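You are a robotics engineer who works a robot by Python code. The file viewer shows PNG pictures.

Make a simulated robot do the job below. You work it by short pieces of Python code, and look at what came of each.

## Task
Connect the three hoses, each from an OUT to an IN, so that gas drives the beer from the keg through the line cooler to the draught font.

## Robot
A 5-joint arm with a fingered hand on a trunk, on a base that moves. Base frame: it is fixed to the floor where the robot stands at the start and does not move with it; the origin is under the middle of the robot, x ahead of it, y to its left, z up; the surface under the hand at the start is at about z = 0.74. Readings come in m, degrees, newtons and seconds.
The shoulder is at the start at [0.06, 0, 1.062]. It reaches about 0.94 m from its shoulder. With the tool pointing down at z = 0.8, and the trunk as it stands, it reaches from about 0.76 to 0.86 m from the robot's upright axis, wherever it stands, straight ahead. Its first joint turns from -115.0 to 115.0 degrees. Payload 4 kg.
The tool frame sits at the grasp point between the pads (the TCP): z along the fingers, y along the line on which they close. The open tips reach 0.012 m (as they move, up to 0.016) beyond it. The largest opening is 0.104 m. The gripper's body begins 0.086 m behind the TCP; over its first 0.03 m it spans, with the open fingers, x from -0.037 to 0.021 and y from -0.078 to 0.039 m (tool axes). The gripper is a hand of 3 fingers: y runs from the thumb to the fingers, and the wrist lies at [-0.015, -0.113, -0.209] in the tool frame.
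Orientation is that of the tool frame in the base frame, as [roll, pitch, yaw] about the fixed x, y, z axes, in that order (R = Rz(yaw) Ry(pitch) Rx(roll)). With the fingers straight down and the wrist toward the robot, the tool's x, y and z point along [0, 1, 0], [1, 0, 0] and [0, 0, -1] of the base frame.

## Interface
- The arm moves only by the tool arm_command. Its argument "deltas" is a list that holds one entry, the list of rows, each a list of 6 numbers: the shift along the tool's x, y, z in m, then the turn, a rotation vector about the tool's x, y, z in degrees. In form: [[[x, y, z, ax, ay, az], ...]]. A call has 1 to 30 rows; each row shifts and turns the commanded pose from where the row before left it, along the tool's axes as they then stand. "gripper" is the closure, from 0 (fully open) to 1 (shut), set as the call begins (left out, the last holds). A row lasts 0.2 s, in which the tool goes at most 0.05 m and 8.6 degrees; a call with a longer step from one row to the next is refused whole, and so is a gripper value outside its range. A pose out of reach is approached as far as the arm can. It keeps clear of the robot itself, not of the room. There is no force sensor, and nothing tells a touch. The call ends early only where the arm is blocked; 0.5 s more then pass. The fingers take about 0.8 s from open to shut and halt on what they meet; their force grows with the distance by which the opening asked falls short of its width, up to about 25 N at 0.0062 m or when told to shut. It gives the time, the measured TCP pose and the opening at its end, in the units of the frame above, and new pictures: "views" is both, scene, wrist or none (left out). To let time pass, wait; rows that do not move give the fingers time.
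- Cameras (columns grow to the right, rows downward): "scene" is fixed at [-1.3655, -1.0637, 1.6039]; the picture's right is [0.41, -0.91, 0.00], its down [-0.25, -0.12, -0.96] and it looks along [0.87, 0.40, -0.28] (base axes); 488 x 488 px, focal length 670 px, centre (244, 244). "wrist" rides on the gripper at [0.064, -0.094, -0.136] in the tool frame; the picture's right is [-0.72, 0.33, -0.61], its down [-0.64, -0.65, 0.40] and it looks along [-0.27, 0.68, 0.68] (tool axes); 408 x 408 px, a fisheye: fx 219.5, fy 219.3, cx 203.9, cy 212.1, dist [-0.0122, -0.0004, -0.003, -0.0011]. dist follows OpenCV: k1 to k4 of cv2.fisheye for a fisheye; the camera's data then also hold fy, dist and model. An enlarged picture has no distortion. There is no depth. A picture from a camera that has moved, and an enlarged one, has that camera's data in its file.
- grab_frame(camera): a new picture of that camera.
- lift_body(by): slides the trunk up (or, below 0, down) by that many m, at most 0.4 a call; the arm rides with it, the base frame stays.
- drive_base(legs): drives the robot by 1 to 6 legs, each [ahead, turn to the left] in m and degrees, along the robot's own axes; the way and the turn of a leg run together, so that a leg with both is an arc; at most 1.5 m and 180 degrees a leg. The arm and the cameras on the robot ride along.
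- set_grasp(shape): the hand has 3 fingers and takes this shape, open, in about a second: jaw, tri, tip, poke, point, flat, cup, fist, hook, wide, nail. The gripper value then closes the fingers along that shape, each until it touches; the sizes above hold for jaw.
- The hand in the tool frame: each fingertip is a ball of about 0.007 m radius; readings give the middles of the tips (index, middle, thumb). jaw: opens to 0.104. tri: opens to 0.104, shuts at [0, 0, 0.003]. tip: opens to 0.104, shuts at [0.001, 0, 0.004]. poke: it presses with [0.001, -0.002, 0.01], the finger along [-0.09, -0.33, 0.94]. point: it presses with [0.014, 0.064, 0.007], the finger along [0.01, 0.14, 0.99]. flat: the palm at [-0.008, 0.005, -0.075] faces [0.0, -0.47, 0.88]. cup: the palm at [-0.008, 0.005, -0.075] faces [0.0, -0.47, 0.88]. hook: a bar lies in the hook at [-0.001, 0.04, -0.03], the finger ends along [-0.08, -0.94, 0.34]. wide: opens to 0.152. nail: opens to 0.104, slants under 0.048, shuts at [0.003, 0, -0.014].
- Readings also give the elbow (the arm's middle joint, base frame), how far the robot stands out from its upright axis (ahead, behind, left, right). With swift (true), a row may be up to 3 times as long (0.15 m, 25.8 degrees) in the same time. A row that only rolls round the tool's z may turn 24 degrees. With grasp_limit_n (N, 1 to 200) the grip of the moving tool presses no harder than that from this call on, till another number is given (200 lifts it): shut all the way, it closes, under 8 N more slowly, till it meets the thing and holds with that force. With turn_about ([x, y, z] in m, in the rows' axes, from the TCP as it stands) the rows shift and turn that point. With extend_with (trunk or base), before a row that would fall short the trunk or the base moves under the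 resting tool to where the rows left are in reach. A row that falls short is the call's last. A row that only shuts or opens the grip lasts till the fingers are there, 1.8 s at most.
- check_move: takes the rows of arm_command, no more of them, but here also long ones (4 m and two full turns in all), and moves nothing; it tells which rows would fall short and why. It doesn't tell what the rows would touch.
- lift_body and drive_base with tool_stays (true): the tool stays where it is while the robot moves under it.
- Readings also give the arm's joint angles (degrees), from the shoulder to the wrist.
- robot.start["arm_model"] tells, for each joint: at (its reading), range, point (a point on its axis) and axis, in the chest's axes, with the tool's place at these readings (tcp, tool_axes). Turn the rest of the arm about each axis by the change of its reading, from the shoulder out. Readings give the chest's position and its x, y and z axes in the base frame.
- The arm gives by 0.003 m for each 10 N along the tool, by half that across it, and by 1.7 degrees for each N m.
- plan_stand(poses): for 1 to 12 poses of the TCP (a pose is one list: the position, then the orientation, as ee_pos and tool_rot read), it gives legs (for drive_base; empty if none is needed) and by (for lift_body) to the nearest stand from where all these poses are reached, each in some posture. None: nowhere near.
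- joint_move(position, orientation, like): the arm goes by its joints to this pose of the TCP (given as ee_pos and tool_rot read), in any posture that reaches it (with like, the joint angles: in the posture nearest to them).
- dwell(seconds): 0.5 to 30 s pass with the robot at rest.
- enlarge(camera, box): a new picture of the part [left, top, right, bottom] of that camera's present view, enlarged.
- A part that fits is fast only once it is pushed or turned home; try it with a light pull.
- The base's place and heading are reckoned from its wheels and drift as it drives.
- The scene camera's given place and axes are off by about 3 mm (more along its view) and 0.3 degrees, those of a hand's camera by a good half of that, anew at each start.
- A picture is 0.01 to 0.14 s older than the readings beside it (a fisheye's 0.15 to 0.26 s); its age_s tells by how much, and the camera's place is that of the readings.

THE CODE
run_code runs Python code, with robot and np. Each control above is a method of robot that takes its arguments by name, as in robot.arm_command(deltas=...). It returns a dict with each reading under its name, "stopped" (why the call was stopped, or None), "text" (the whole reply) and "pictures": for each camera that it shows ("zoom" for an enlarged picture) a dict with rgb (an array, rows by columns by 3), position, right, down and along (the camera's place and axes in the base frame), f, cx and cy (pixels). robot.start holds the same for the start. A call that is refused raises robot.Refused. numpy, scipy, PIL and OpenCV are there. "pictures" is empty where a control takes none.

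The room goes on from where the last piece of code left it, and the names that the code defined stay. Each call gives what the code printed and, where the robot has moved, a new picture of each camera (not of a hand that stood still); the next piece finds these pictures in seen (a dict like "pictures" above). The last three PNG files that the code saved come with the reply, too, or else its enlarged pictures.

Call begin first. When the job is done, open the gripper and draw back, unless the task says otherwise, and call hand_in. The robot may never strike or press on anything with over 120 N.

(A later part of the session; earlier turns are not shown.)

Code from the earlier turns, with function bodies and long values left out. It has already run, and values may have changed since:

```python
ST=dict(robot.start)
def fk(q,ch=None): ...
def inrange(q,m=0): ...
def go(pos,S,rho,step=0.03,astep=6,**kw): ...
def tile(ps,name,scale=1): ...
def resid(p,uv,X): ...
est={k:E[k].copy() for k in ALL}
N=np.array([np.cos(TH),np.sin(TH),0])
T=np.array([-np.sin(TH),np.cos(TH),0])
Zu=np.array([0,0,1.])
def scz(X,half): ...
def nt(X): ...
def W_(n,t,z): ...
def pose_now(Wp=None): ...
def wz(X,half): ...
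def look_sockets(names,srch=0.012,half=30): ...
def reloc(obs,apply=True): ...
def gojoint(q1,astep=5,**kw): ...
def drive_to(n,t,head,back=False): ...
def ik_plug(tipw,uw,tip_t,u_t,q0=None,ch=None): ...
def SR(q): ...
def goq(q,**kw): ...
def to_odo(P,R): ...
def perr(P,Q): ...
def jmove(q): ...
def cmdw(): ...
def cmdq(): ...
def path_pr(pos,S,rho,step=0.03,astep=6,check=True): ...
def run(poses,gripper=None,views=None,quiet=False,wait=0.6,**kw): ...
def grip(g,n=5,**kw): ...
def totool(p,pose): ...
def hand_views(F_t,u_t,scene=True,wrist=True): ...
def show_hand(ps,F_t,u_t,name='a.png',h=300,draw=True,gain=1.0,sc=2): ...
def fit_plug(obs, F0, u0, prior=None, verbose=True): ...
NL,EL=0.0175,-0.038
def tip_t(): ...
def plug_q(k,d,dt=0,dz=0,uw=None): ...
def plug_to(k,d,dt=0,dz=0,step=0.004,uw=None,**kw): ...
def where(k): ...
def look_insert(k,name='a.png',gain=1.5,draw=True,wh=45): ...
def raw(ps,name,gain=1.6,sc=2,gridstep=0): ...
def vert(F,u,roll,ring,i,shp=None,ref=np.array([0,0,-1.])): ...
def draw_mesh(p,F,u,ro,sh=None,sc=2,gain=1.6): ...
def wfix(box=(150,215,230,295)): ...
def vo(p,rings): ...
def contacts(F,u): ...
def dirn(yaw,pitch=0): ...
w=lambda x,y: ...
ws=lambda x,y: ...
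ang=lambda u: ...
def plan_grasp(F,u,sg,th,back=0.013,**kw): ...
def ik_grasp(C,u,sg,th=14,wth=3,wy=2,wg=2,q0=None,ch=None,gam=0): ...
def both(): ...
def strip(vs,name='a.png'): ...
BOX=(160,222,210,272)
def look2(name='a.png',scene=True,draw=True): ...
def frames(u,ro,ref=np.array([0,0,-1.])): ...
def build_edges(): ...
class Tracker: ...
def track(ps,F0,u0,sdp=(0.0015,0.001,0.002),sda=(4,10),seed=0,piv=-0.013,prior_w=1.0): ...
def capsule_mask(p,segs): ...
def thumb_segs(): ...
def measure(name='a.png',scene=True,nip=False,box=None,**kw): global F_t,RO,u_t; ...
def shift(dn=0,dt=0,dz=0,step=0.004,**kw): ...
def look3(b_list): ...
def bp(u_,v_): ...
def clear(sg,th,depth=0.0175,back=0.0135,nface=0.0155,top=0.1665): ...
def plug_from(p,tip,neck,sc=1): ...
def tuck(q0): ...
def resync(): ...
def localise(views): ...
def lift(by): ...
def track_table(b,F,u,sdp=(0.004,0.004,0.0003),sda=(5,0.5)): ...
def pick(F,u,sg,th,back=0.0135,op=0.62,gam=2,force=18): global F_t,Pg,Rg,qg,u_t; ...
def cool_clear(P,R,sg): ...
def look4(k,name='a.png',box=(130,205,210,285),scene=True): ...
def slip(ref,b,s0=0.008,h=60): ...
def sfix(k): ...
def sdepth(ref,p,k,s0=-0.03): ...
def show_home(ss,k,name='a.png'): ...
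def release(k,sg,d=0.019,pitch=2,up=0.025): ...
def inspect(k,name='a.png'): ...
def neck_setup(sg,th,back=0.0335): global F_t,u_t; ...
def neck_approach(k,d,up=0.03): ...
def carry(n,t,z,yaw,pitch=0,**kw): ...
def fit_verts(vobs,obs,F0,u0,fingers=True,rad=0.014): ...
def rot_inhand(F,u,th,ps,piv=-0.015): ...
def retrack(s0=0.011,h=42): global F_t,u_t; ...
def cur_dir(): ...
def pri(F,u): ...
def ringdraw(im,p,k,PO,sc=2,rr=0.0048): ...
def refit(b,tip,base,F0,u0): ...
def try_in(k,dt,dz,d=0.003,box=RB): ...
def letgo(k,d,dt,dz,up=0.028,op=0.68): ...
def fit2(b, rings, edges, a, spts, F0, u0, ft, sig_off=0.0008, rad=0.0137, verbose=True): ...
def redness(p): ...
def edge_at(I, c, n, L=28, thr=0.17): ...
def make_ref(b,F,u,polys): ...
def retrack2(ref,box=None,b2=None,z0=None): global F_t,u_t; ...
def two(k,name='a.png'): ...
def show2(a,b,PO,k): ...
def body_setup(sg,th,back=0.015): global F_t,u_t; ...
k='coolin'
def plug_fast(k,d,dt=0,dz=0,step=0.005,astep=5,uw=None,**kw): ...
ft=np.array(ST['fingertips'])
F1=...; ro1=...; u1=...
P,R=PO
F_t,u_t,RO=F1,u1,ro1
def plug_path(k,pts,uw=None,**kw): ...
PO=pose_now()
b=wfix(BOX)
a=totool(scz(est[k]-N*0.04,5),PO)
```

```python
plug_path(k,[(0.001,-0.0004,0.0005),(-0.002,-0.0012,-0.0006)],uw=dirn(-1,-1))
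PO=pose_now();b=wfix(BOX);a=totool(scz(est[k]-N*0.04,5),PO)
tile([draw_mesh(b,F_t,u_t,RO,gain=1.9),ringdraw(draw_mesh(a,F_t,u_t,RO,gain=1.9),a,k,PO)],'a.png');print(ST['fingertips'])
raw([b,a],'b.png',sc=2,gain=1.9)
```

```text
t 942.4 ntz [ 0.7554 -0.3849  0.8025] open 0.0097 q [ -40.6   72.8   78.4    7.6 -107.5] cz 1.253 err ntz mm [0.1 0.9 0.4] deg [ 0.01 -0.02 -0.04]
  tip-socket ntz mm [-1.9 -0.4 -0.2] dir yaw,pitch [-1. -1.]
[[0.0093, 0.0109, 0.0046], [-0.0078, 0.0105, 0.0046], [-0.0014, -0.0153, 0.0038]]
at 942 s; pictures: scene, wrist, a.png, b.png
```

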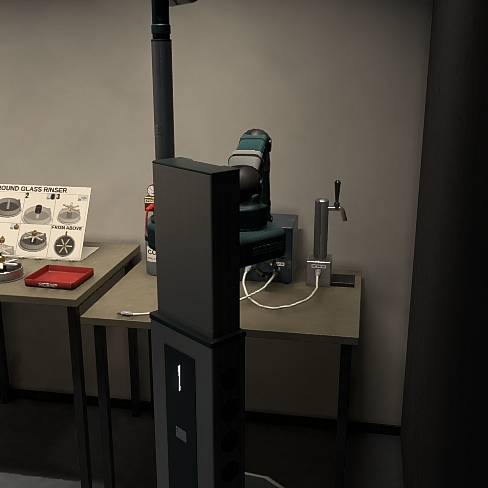

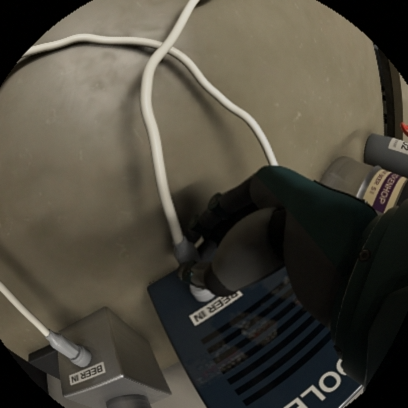

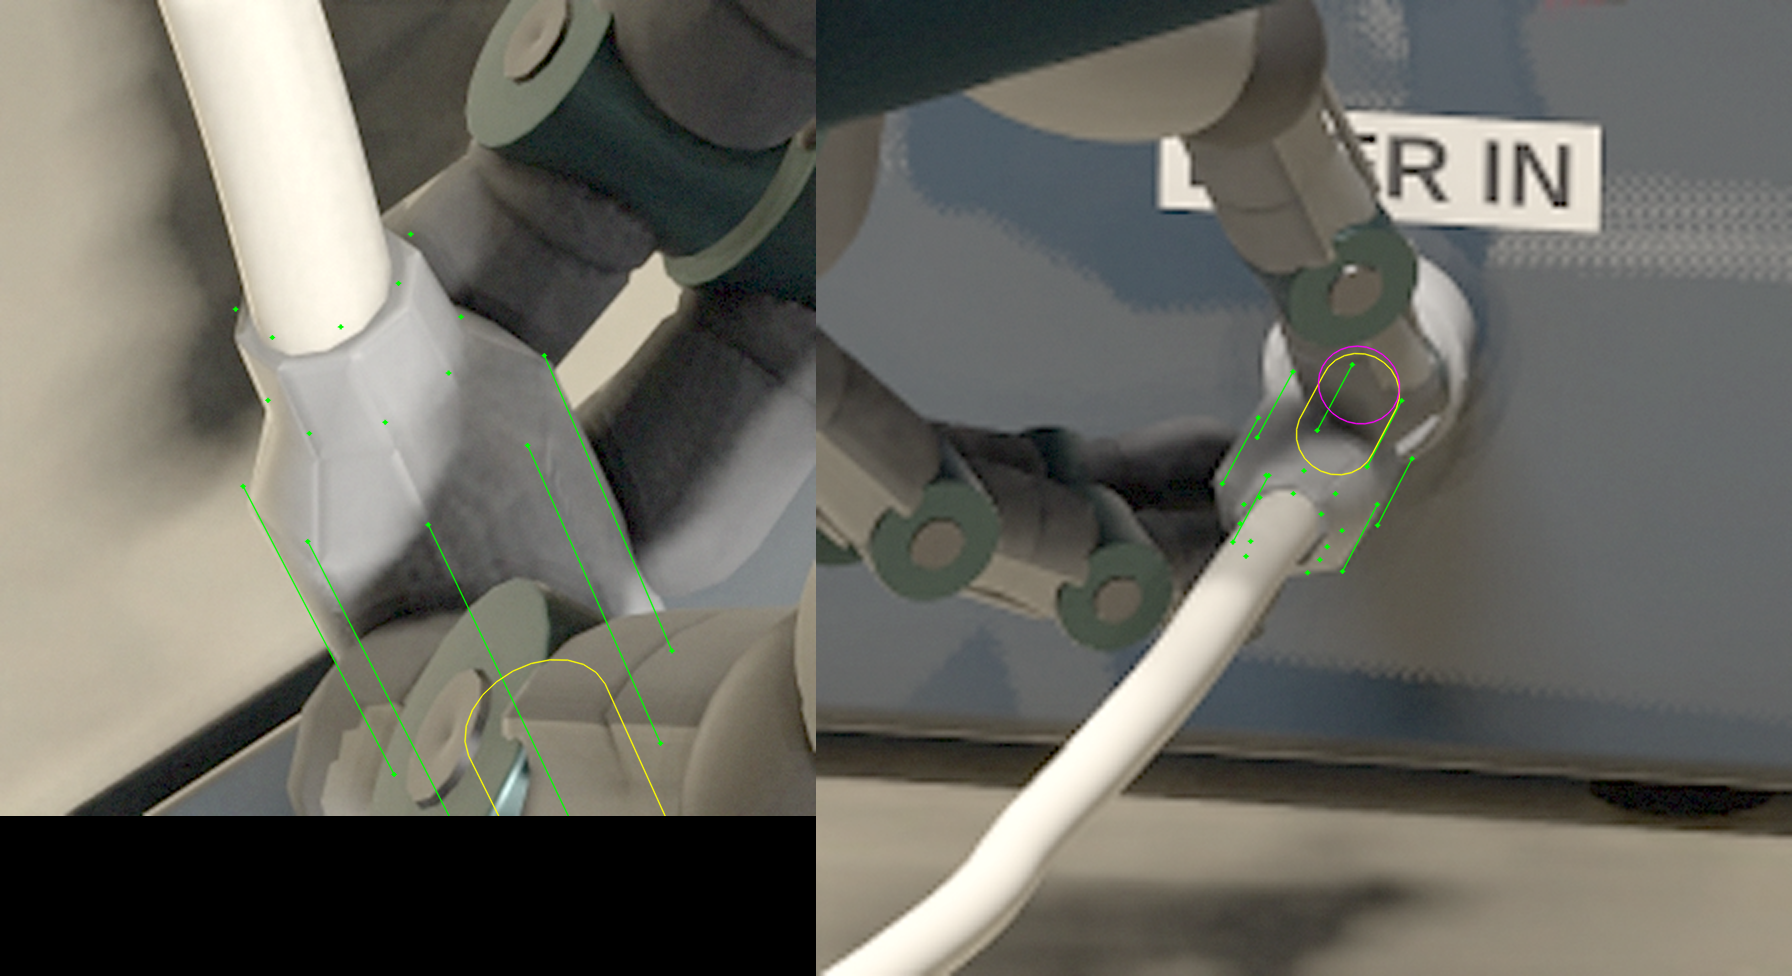

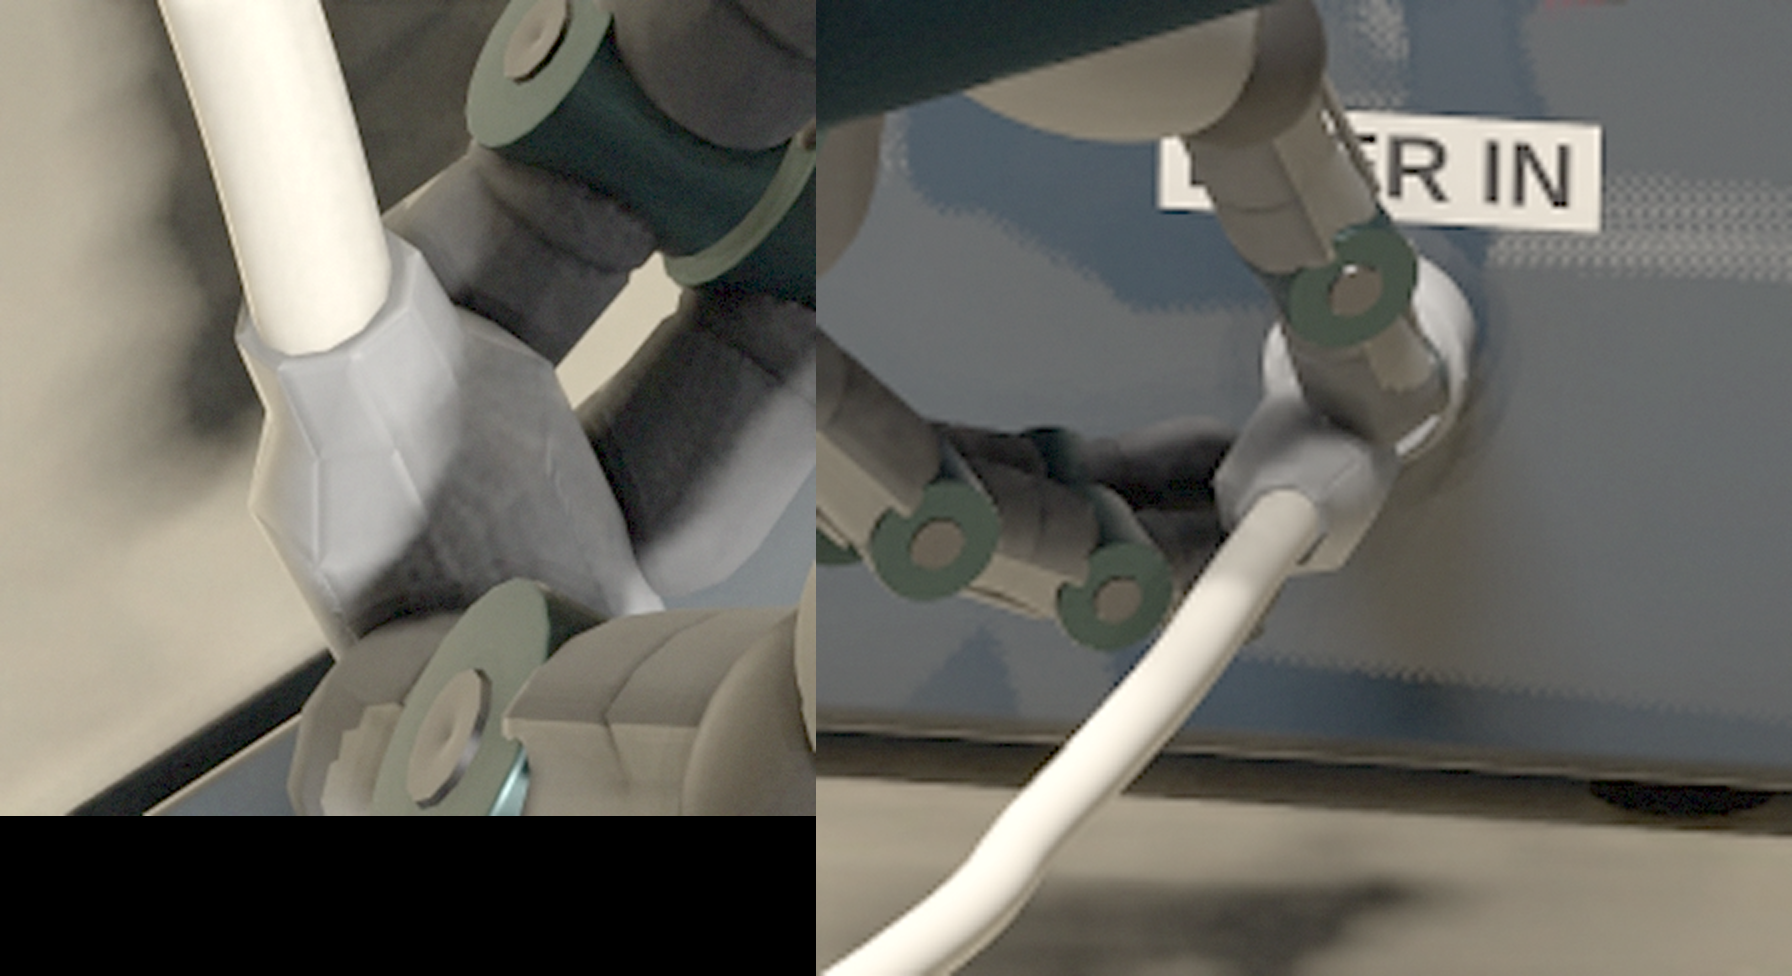

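```python
ft=np.array(ST['fingertips'])
F1,u1,ro1=fit2(b,[[(236,338),(279,366),(347,354),(405,305),(418,252)],[None,(315,458),(396,452),(457,392),None],[(250,503),(317,563),None,None,(556,367)]],[(0,(337,655)),(4,(660,600))],a,[((467,519),EL,.0005),((481,500),-0.0263,.0005)],F_t,u_t,ft,sig_off=0.001)
P,R=PO;contacts(F1,u1)
print('tip',nt(P+R@(F1+NL*u1)-est[k])*1000,'dir',np.degrees(nt(R@u1)))
for s_,xy in ((EL,(467,519)),(-0.0263,(481,500))): print('scene minus model mm',np.round(nt(R@-resid(a,w(*xy),F1+s_*u1))*1000,1))
b3=wfix((175,255,235,315))
tile([draw_mesh(b,F1,u1,ro1,gain=1.9),ringdraw(draw_mesh(a,F1,u1,ro1,gain=1.9),a,k,PO)],'a.png')
tile([ringdraw(ringdraw(draw_mesh(b3,F1,u1,ro1,gain=2.2),b3,k,PO,rr=0.0108),b3,k,PO,rr=0.0052)],'b.png')
```

```text
cost 5.8 F [-0.0117 -0.0028  0.0145] u [-0.8466  0.0085  0.5322] th,psi [32.2  0.5] roll 7.3 tip [-0.0265 -0.0027  0.0238] off [ 0.1  0.7 -0.2] sd [0.5 0.5 0.6 0.7 0.9]
index s -22.9 radial 14.2 [ 1.6 13.9  2.3]
middle s -8.4 radial 14.8 [-3.3 13.4 -5.4]
thumb s -14.5 radial 12.9 [ -2.  -12.4  -3. ]
tip [-1.8375  0.9406 -1.553 ] dir [57.1275  0.8606 -4.3028]
scene minus model mm [-0.1  0.8 -0. ]
scene minus model mm [-0.3  0.6 -0.7]
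at 942 s; pictures: a.png, b.png
```

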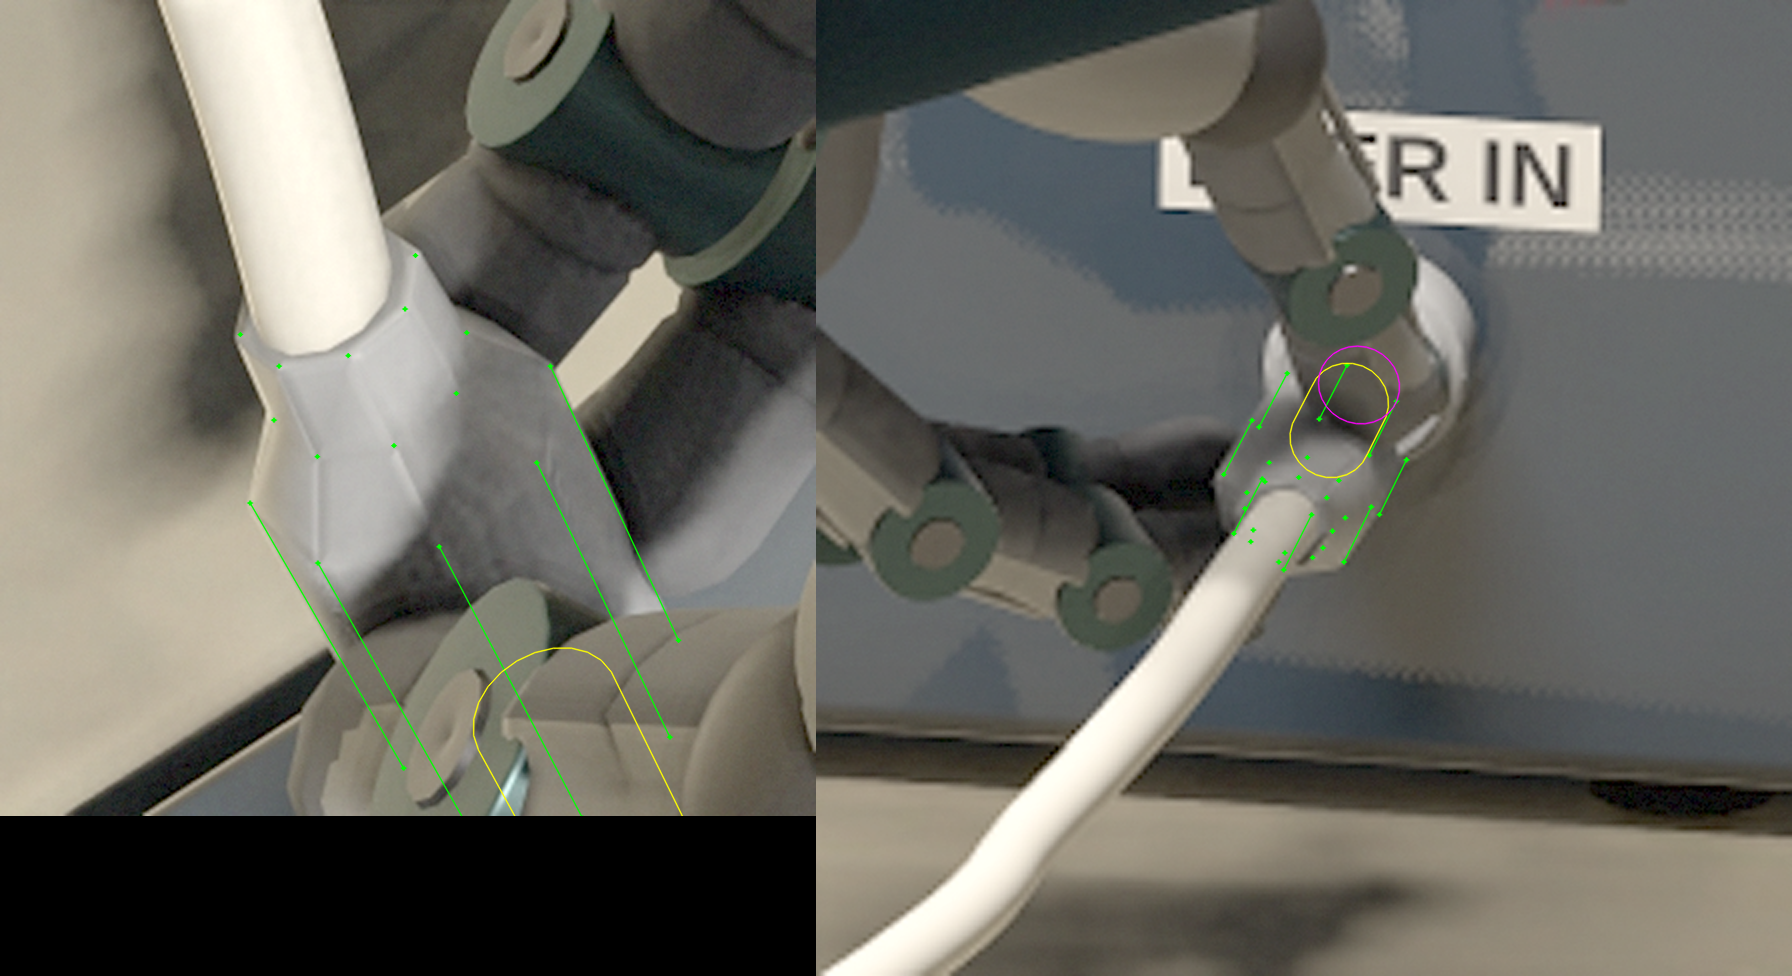

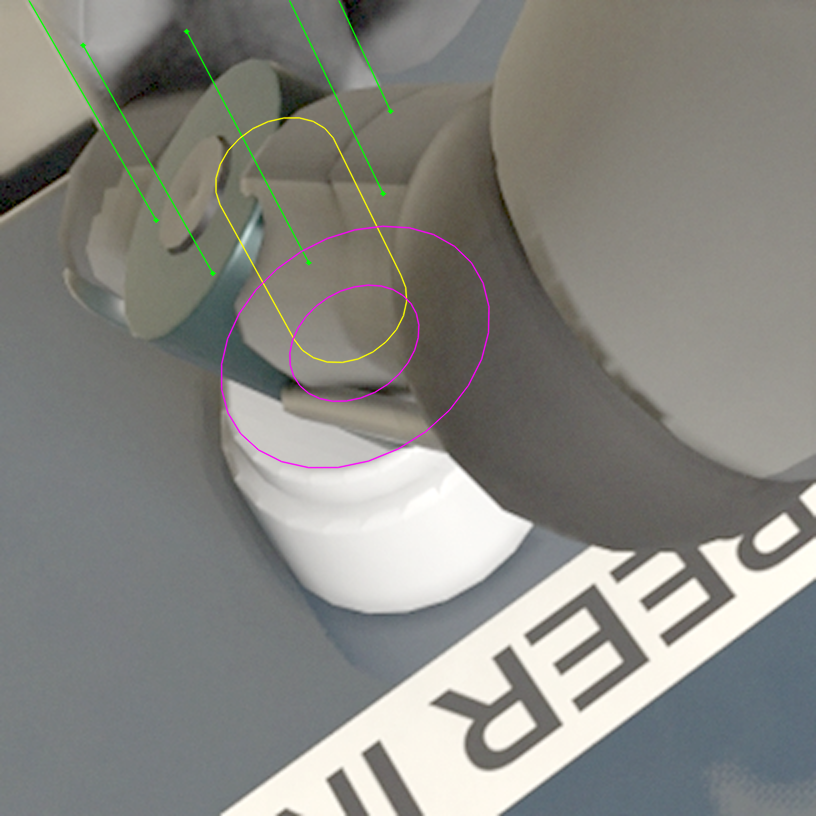

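```python
F_t,u_t,RO=F1,u1,ro1
plug_path(k,[(-0.003,-0.0008,0.0005),(-0.0025,-0.0008,0.0005),(-0.001,-0.0008,0.0005),(0.002,-0.0008,0.0005),(0.005,-0.0008,0.0005)],uw=dirn(0,-2.5))
PO=pose_now();b=wfix(BOX);a=totool(scz(est[k]-N*0.04,5),PO)
tile([draw_mesh(b,F_t,u_t,RO,gain=1.9),ringdraw(draw_mesh(a,F_t,u_t,RO,gain=1.9),a,k,PO)],'a.png');print(ST['fingertips'])
```

```text
t 944.3 ntz [ 0.7628 -0.3856  0.8045] open 0.0098 q [ -40.5   73.    78.3    5.7 -106.7] cz 1.253 err ntz mm [0.4 0.6 0.5] deg [-0.02 -0.01  0.08]
  tip-socket ntz mm [ 5.4 -0.2  1. ] dir yaw,pitch [ 0.1 -2.5]
[[0.0093, 0.0109, 0.0046], [-0.0087, 0.0085, 0.0042], [-0.0014, -0.015, 0.0014]]
at 944 s; pictures: scene, wrist, a.png
```

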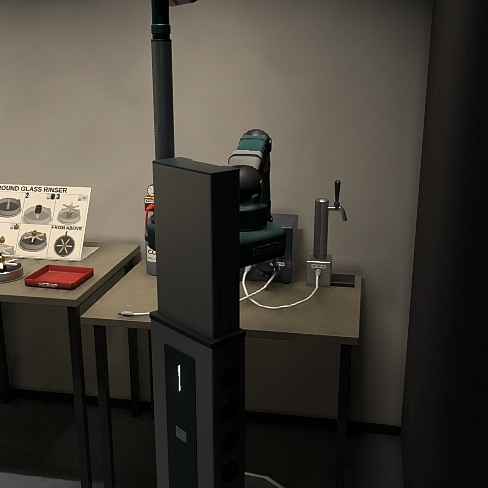

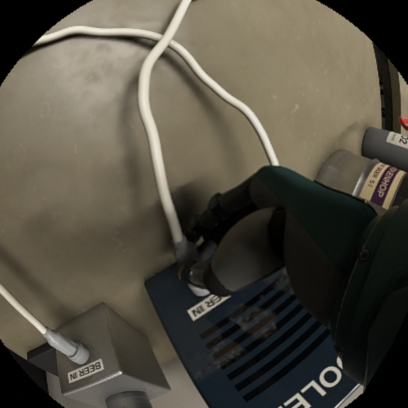

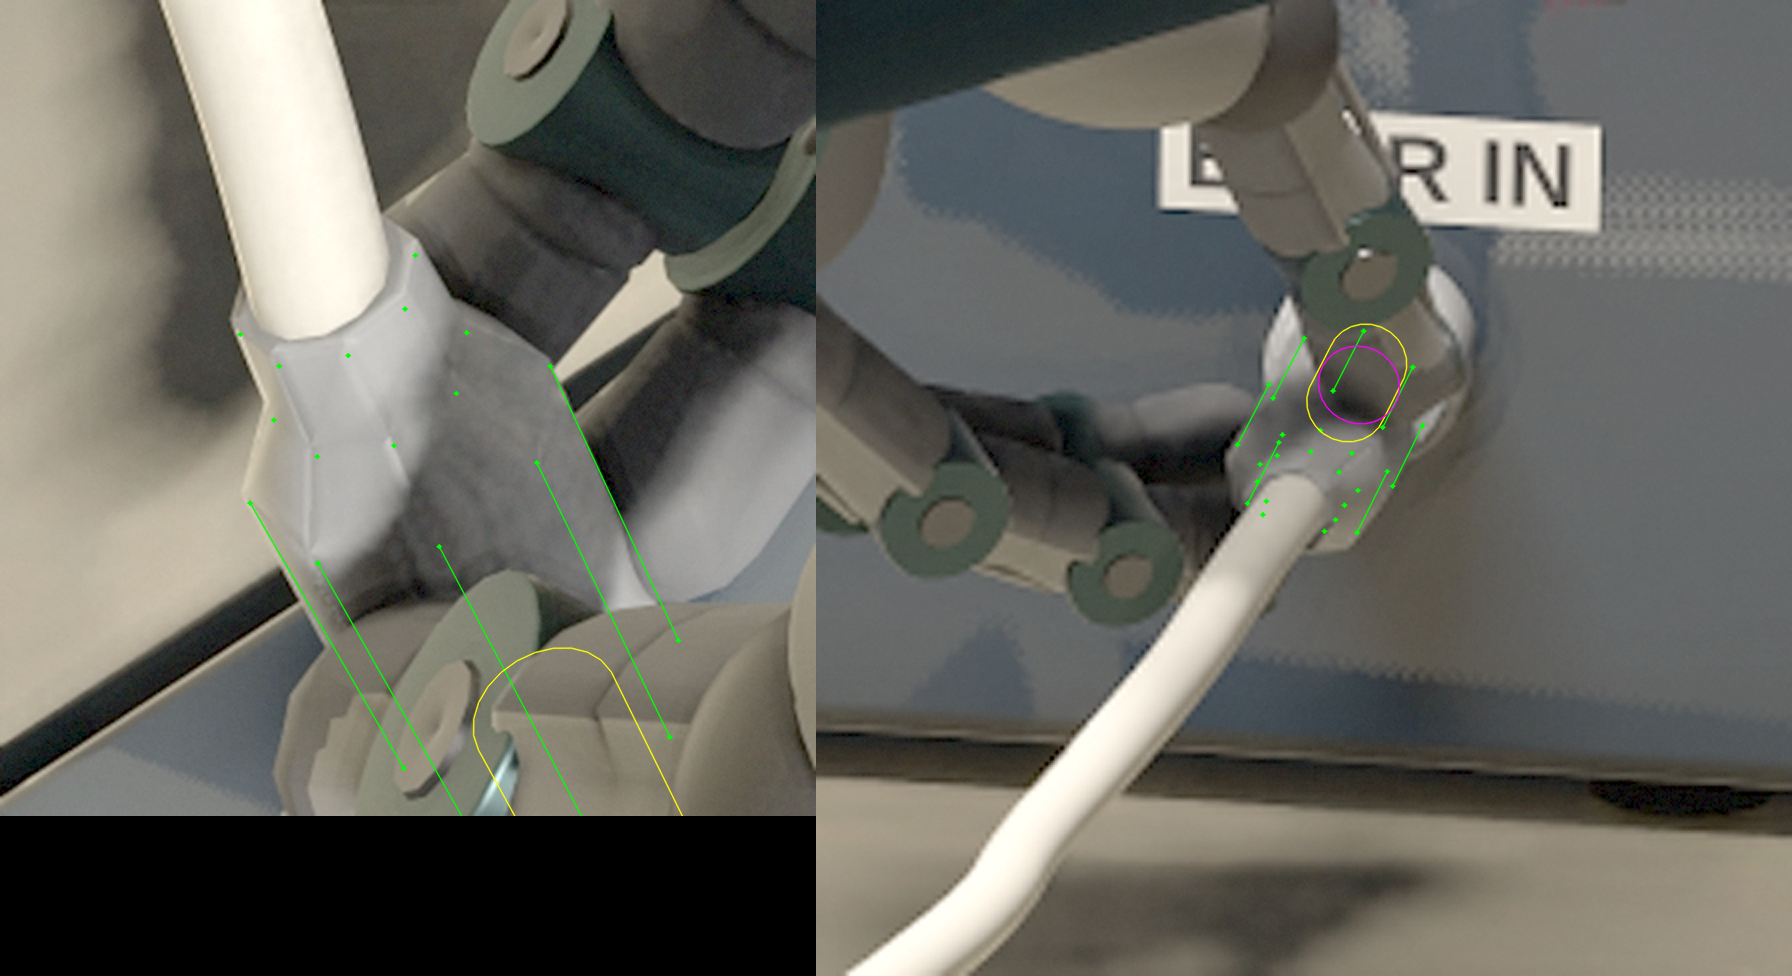

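```python
plug_fast(k,0.0145,dt=-0.001,dz=0.0003,step=0.0025,uw=dirn(0,-0.5))
PO=pose_now();b=wfix(BOX);a=totool(scz(est[k]-N*0.04,5),PO)
tile([draw_mesh(b,F_t,u_t,RO,gain=1.9),ringdraw(draw_mesh(a,F_t,u_t,RO,gain=1.9),a,k,PO)],'a.png');print(ST['fingertips'])
```

```text
t 946.1 ntz [ 0.7694 -0.3858  0.8025] open 0.0108 q [ -40.4   73.9   77.2    4.1 -106.7] cz 1.253 err ntz mm [-2.1 -0.  -0.2] deg [0.03 0.22 0.03]
  tip-socket ntz mm [12.4 -1.  -0. ] dir yaw,pitch [ 0.  -0.7]
[[0.0079, 0.0106, 0.0049], [-0.009, 0.0087, 0.0048], [-0.0004, -0.0142, 0.0019]]
at 946 s; pictures: scene, wrist, a.png
```

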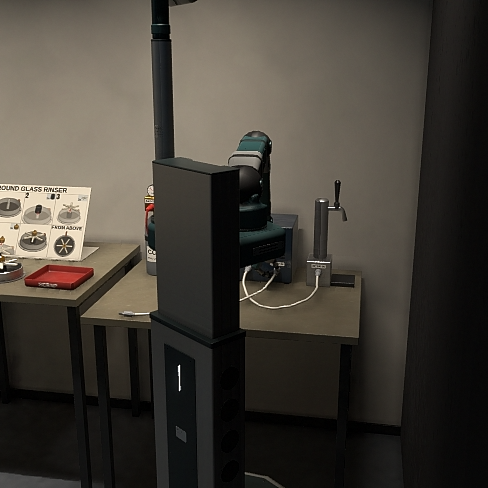

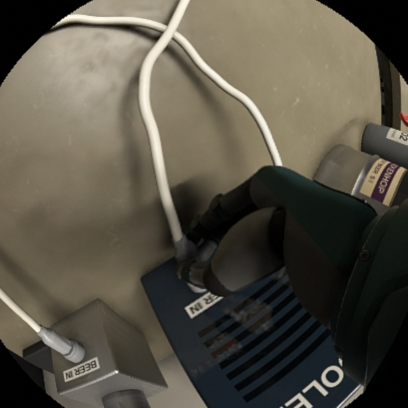

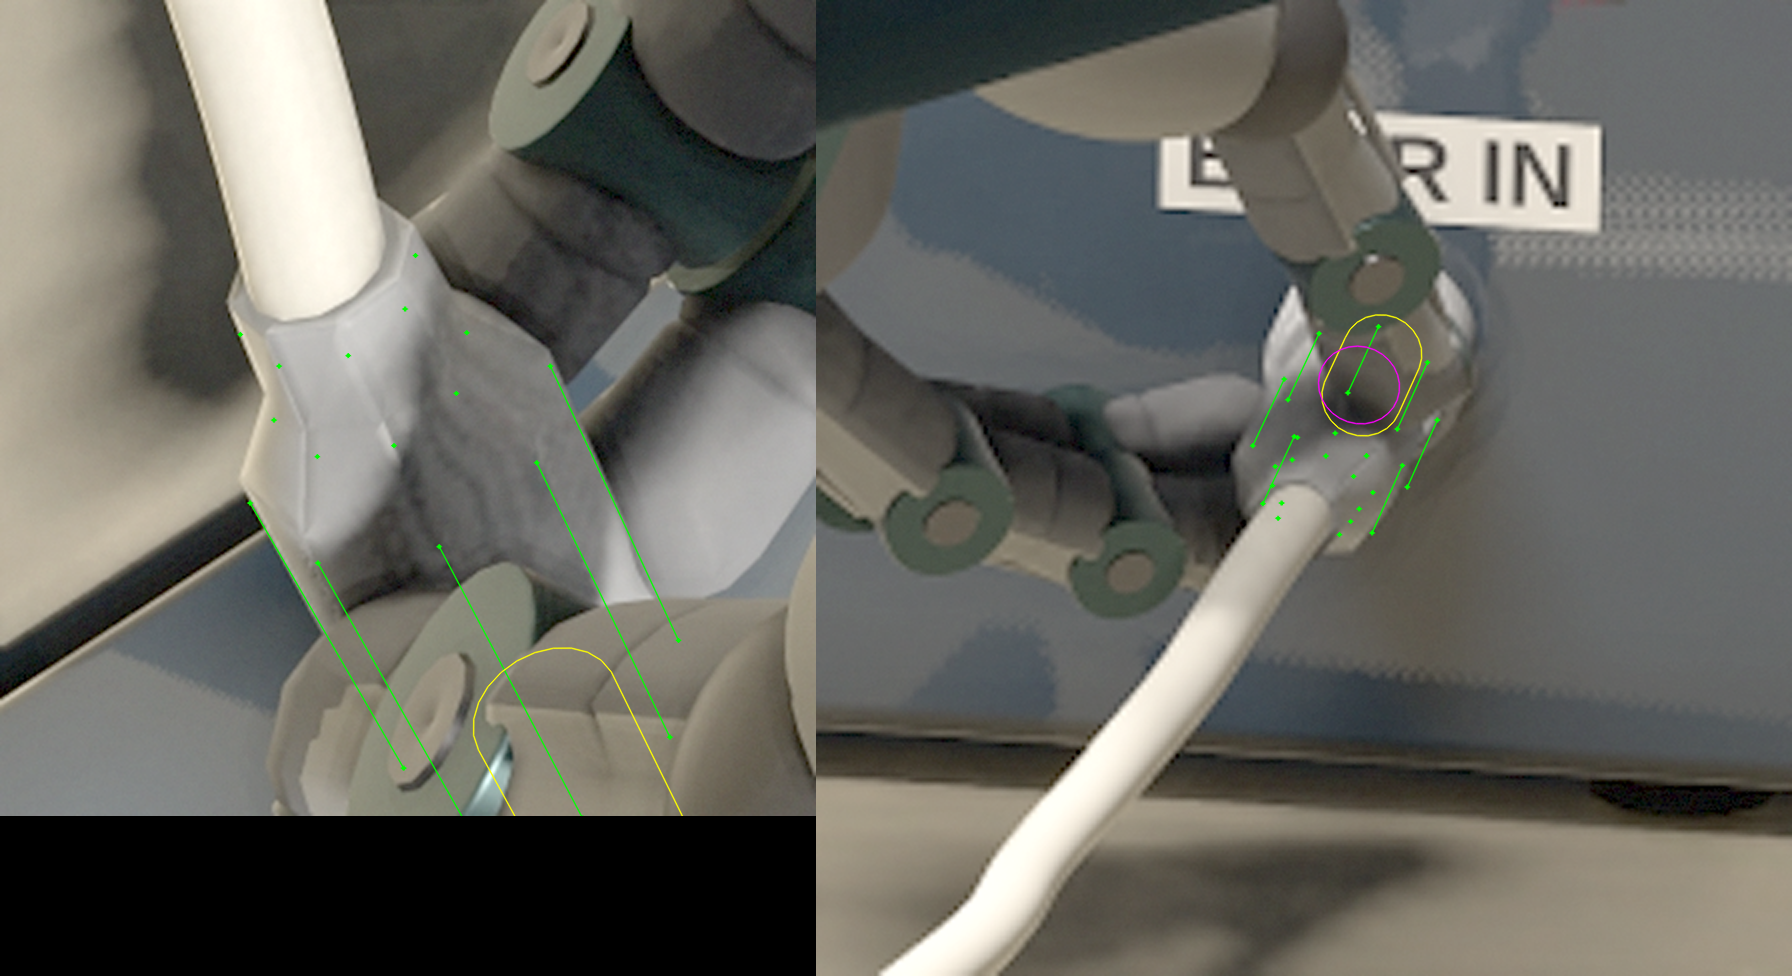

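```python
plug_fast(k,0.021,dt=-0.002,dz=0.0008,step=0.002,uw=dirn(0,-0.5))
a1,b1,P1=two(k)
tile(show2(a1,b1,P1,k),'a.png');print(ST['fingertips'])
```

```text
t 947.8 ntz [ 0.773  -0.3859  0.8036] open 0.0095 q [ -40.4   74.2   76.     5.3 -106.6] cz 1.253 err ntz mm [-4.9  1.1  0.3] deg [ 0.07  0.51 -0.08]
  tip-socket ntz mm [16.  -1.   0.8] dir yaw,pitch [-0.1 -1. ]
[[0.0088, 0.0102, 0.0054], [-0.008, 0.0102, 0.0039], [0.001, -0.0153, 0.0019]]
at 948 s; pictures: scene, wrist, a.png
```

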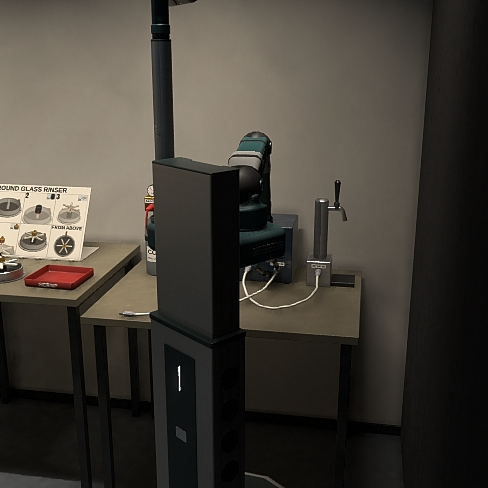

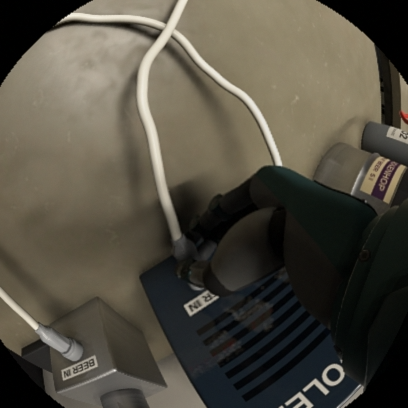

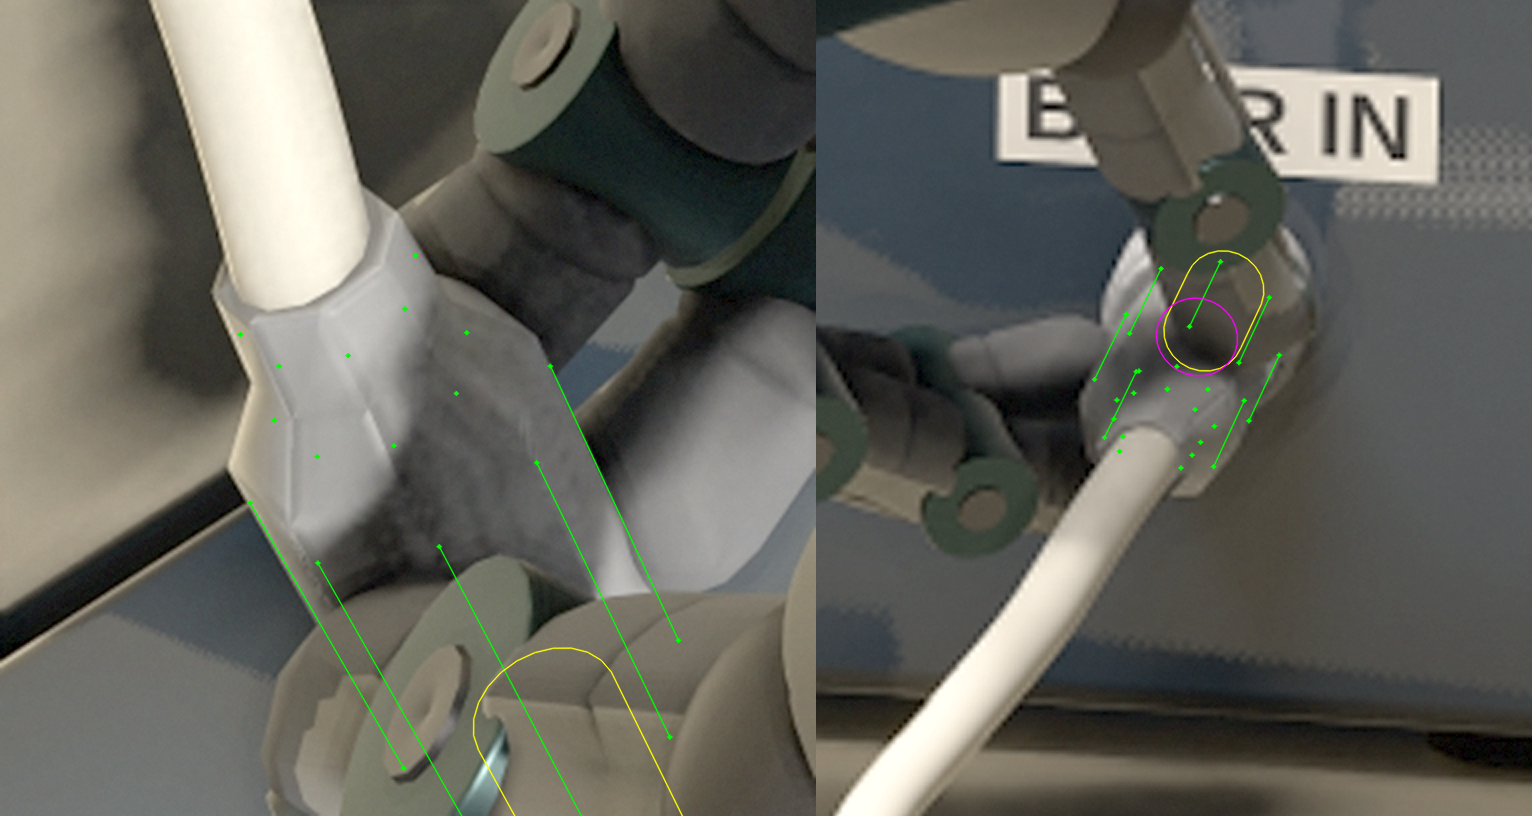

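```python
plug_fast(k,0.0265,dt=-0.0026,dz=0.0008,step=0.002,uw=dirn(0,-0.5))
a1,b1,P1=two(k)
tile(show2(a1,b1,P1,k),'a.png');print(ST['fingertips'],cool_clear(*P1,-1))
```

```text
t 949.3 ntz [ 0.7771 -0.3864  0.8023] open 0.0103 q [ -40.3   74.9   74.5    6.3 -106.6] cz 1.253 err ntz mm [-5.8  1.3 -0.6] deg [ 0.12  0.59 -0.13]
  tip-socket ntz mm [20.6 -1.3 -0.1] dir yaw,pitch [-0.1 -1.1]
[[0.0082, 0.0109, 0.0041], [-0.0083, 0.01, 0.0038], [0.001, -0.0153, 0.0019]] 15.3
at 949 s; pictures: scene, wrist, a.png
```

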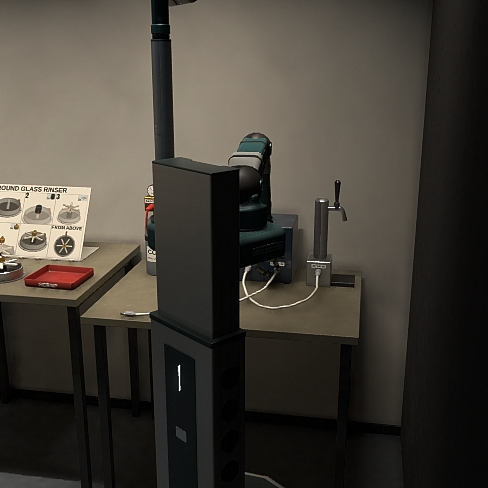

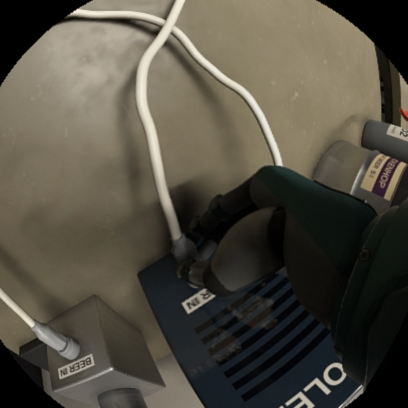

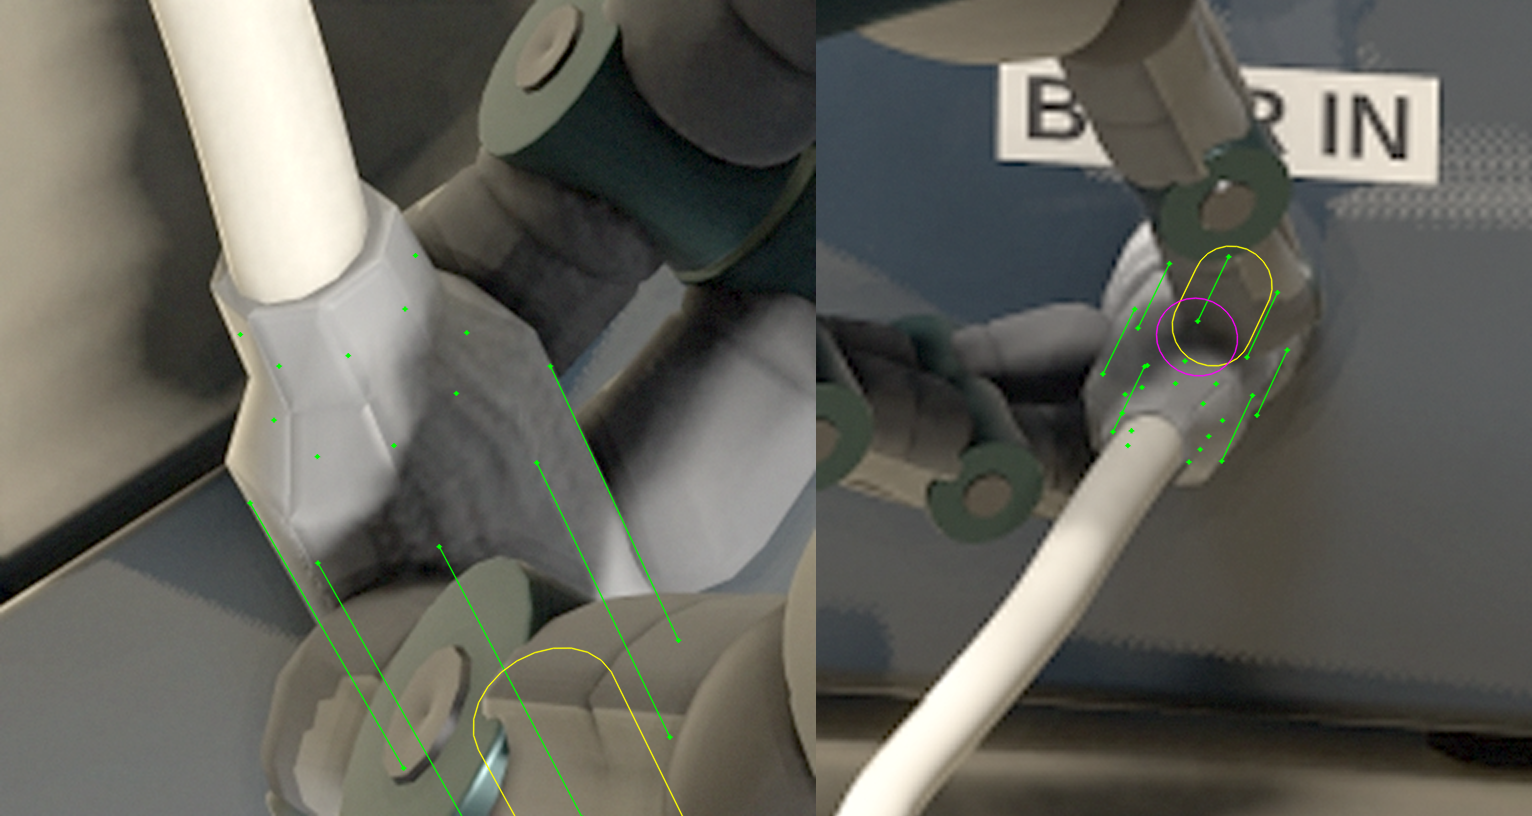

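```python
uw=dirn(0,-0.5);L=[]
plug_fast(k,0.0295,dt=-0.003,dz=0.0008,step=0.0015,uw=uw);L.append(two(k))
plug_fast(k,0.014,dt=-0.002,dz=0.0005,step=0.003,uw=uw);L.append(two(k))
plug_fast(k,0.028,dt=-0.0028,dz=0.0008,step=0.003,uw=uw);L.append(two(k))
tile([show2(a_,b_,P_,k)[1][130:630,150:600] for a_,b_,P_ in L],'a.png');raw([x[1] for x in L],'b.png',sc=1.3);print(ST['fingertips'])
```

```text
t 950.5 ntz [ 0.7772 -0.3861  0.8033] open 0.0108 q [ -40.3   75.    74.2    6.5 -106.7] cz 1.2514 err ntz mm [-8.5  1.7 -0.6] deg [ 0.12  0.59 -0.1 ]
  tip-socket ntz mm [21.  -1.4 -0.2] dir yaw,pitch [-0.1 -1.1]
t 952.6 ntz [ 0.7744 -0.3863  0.8021] open 0.0098 q [ -40.3   74.    76.8    3.9 -106.8] cz 1.2527 err ntz mm [ 3.7  0.4 -0.4] deg [ 0.1  -0.2  -0.08]
  tip-socket ntz mm [17.7 -1.6  0.2] dir yaw,pitch [-0.1 -0.3]
t 954.3 ntz [ 0.7762 -0.3866  0.803 ] open 0.0108 q [ -40.3   74.9   74.5    6.4 -106.8] cz 1.2506 err ntz mm [-8.4  1.1 -1.5] deg [ 0.03  0.76 -0.05]
  tip-socket ntz mm [19.5 -1.7 -1.2] dir yaw,pitch [-0.  -1.3]
[[0.0083, 0.0098, 0.0039], [-0.0087, 0.0089, 0.0035], [-0.0008, -0.0156, 0.0017]]
at 954 s; pictures: scene, wrist, a.png, b.png
```

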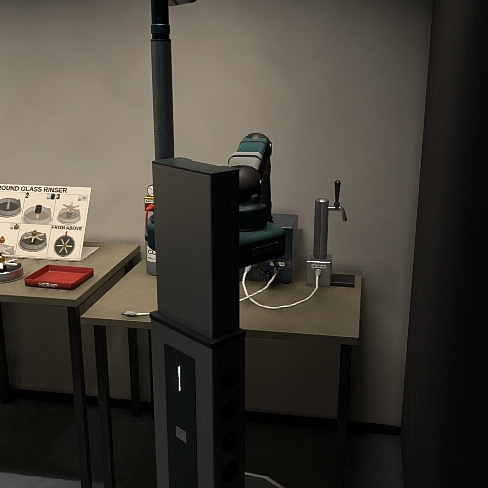

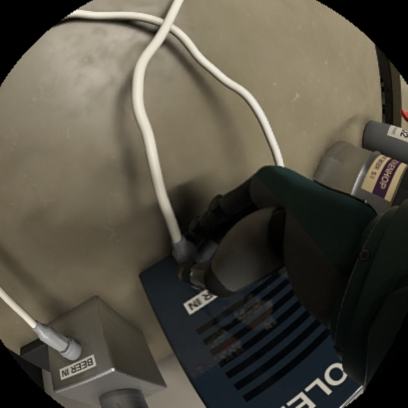

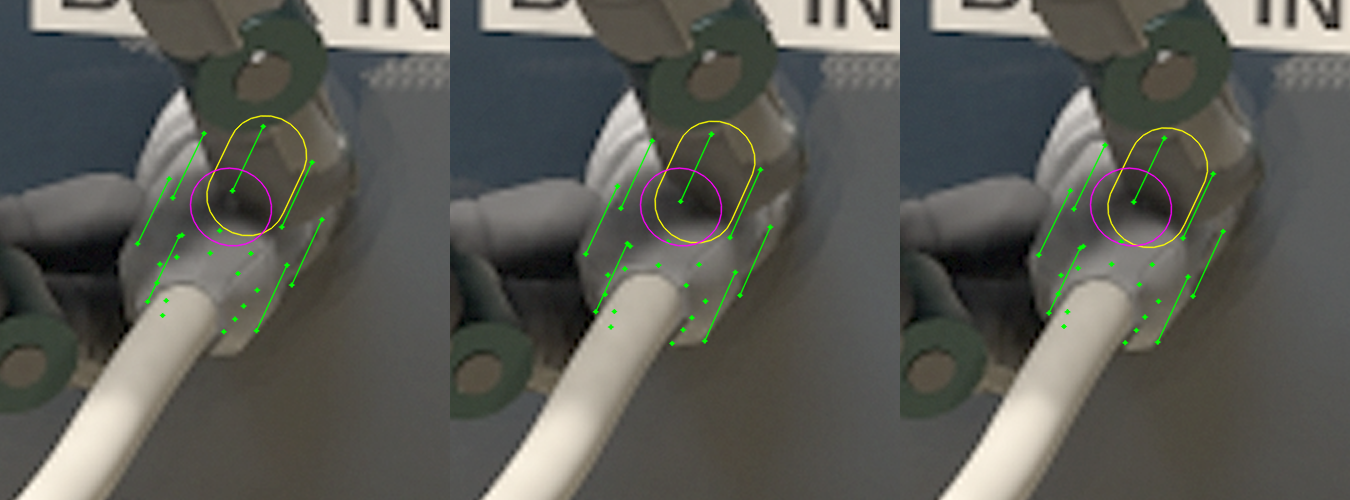

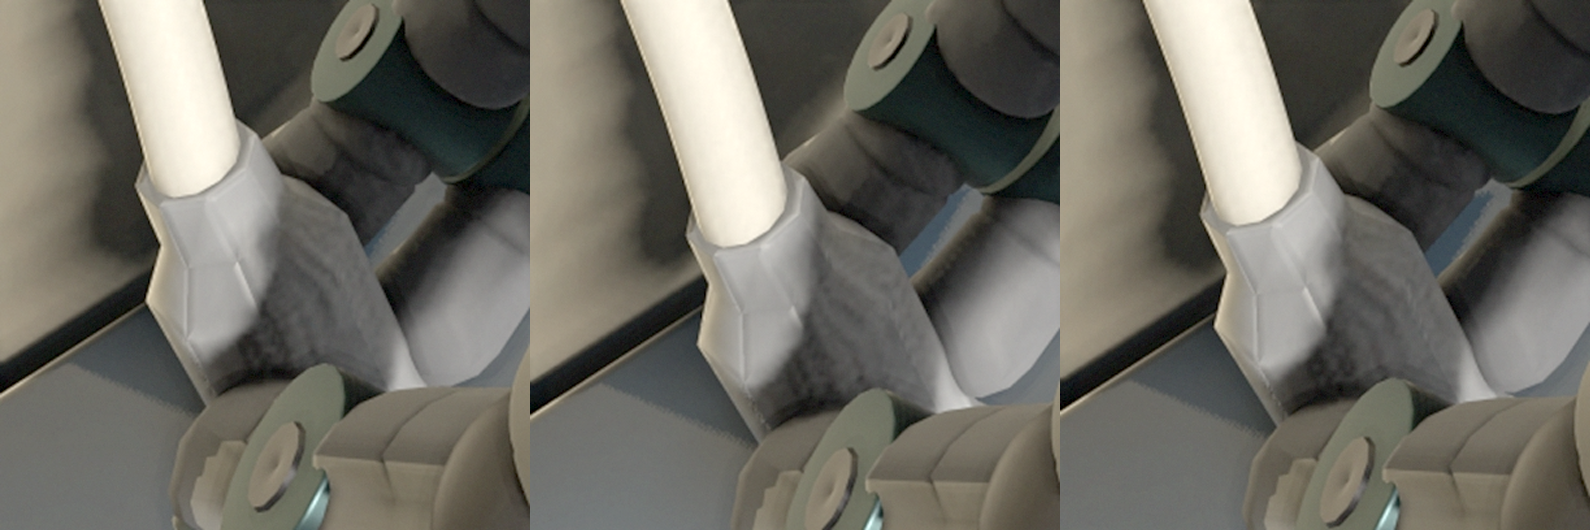

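```python
plug_fast(k,0.0185,dt=-0.002,dz=0.0003,step=0.003,uw=uw,wait=0,quiet=True)
grip(0.66,n=4)
P,R=cmdw();q=cmdq()
go(P-R[:,2]*0.03-N*0.005,*SR(q),step=0.006,wait=0,quiet=True)
go(W_(0.68,-0.37,0.89),158,-80,step=0.015,wait=0,quiet=True)
go(W_(0.66,-0.39,0.90),165,70,step=0.03,astep=8,wait=0,quiet=True)
go(W_(0.748,-0.40,0.875),174,95,step=0.02,astep=6)
g7=wz(est['coolin'],12);print(nt(g7['position']))
g8=wz(est['coolout'],12)
raw([g7,g8],'a.png',sc=2)
go(W_(0.66,-0.36,0.90),168,70,step=0.02,astep=6)
```

```text
tip-socket ntz mm [19.  -1.8 -0. ] dir yaw,pitch [-0.1 -0.5]
open 0.0369 [[0.009, 0.025, 0.0045], [-0.0094, 0.0252, 0.0029], [-0.001, -0.0258, 0.0029]] 
t 968.2 ntz [ 0.7488 -0.3993  0.8773] open 0.0369 q [-32.5  64.5  77.5  31.9  95.1] cz 1.2515 err ntz mm [-0.4  0.6  1.1] deg [ 0.04 -0.12 -0.  ]
[ 0.792  -0.4153  1.0506]
t 970.4 ntz [ 0.66   -0.3577  0.9023] open 0.0369 q [-35.8  51.2 103.4  13.4  70.4] cz 1.2515 err ntz mm [-0.5  2.4  1.7] deg [ 0.05  0.01 -0.1 ]
at 970 s; pictures: scene, wrist, a.png
```

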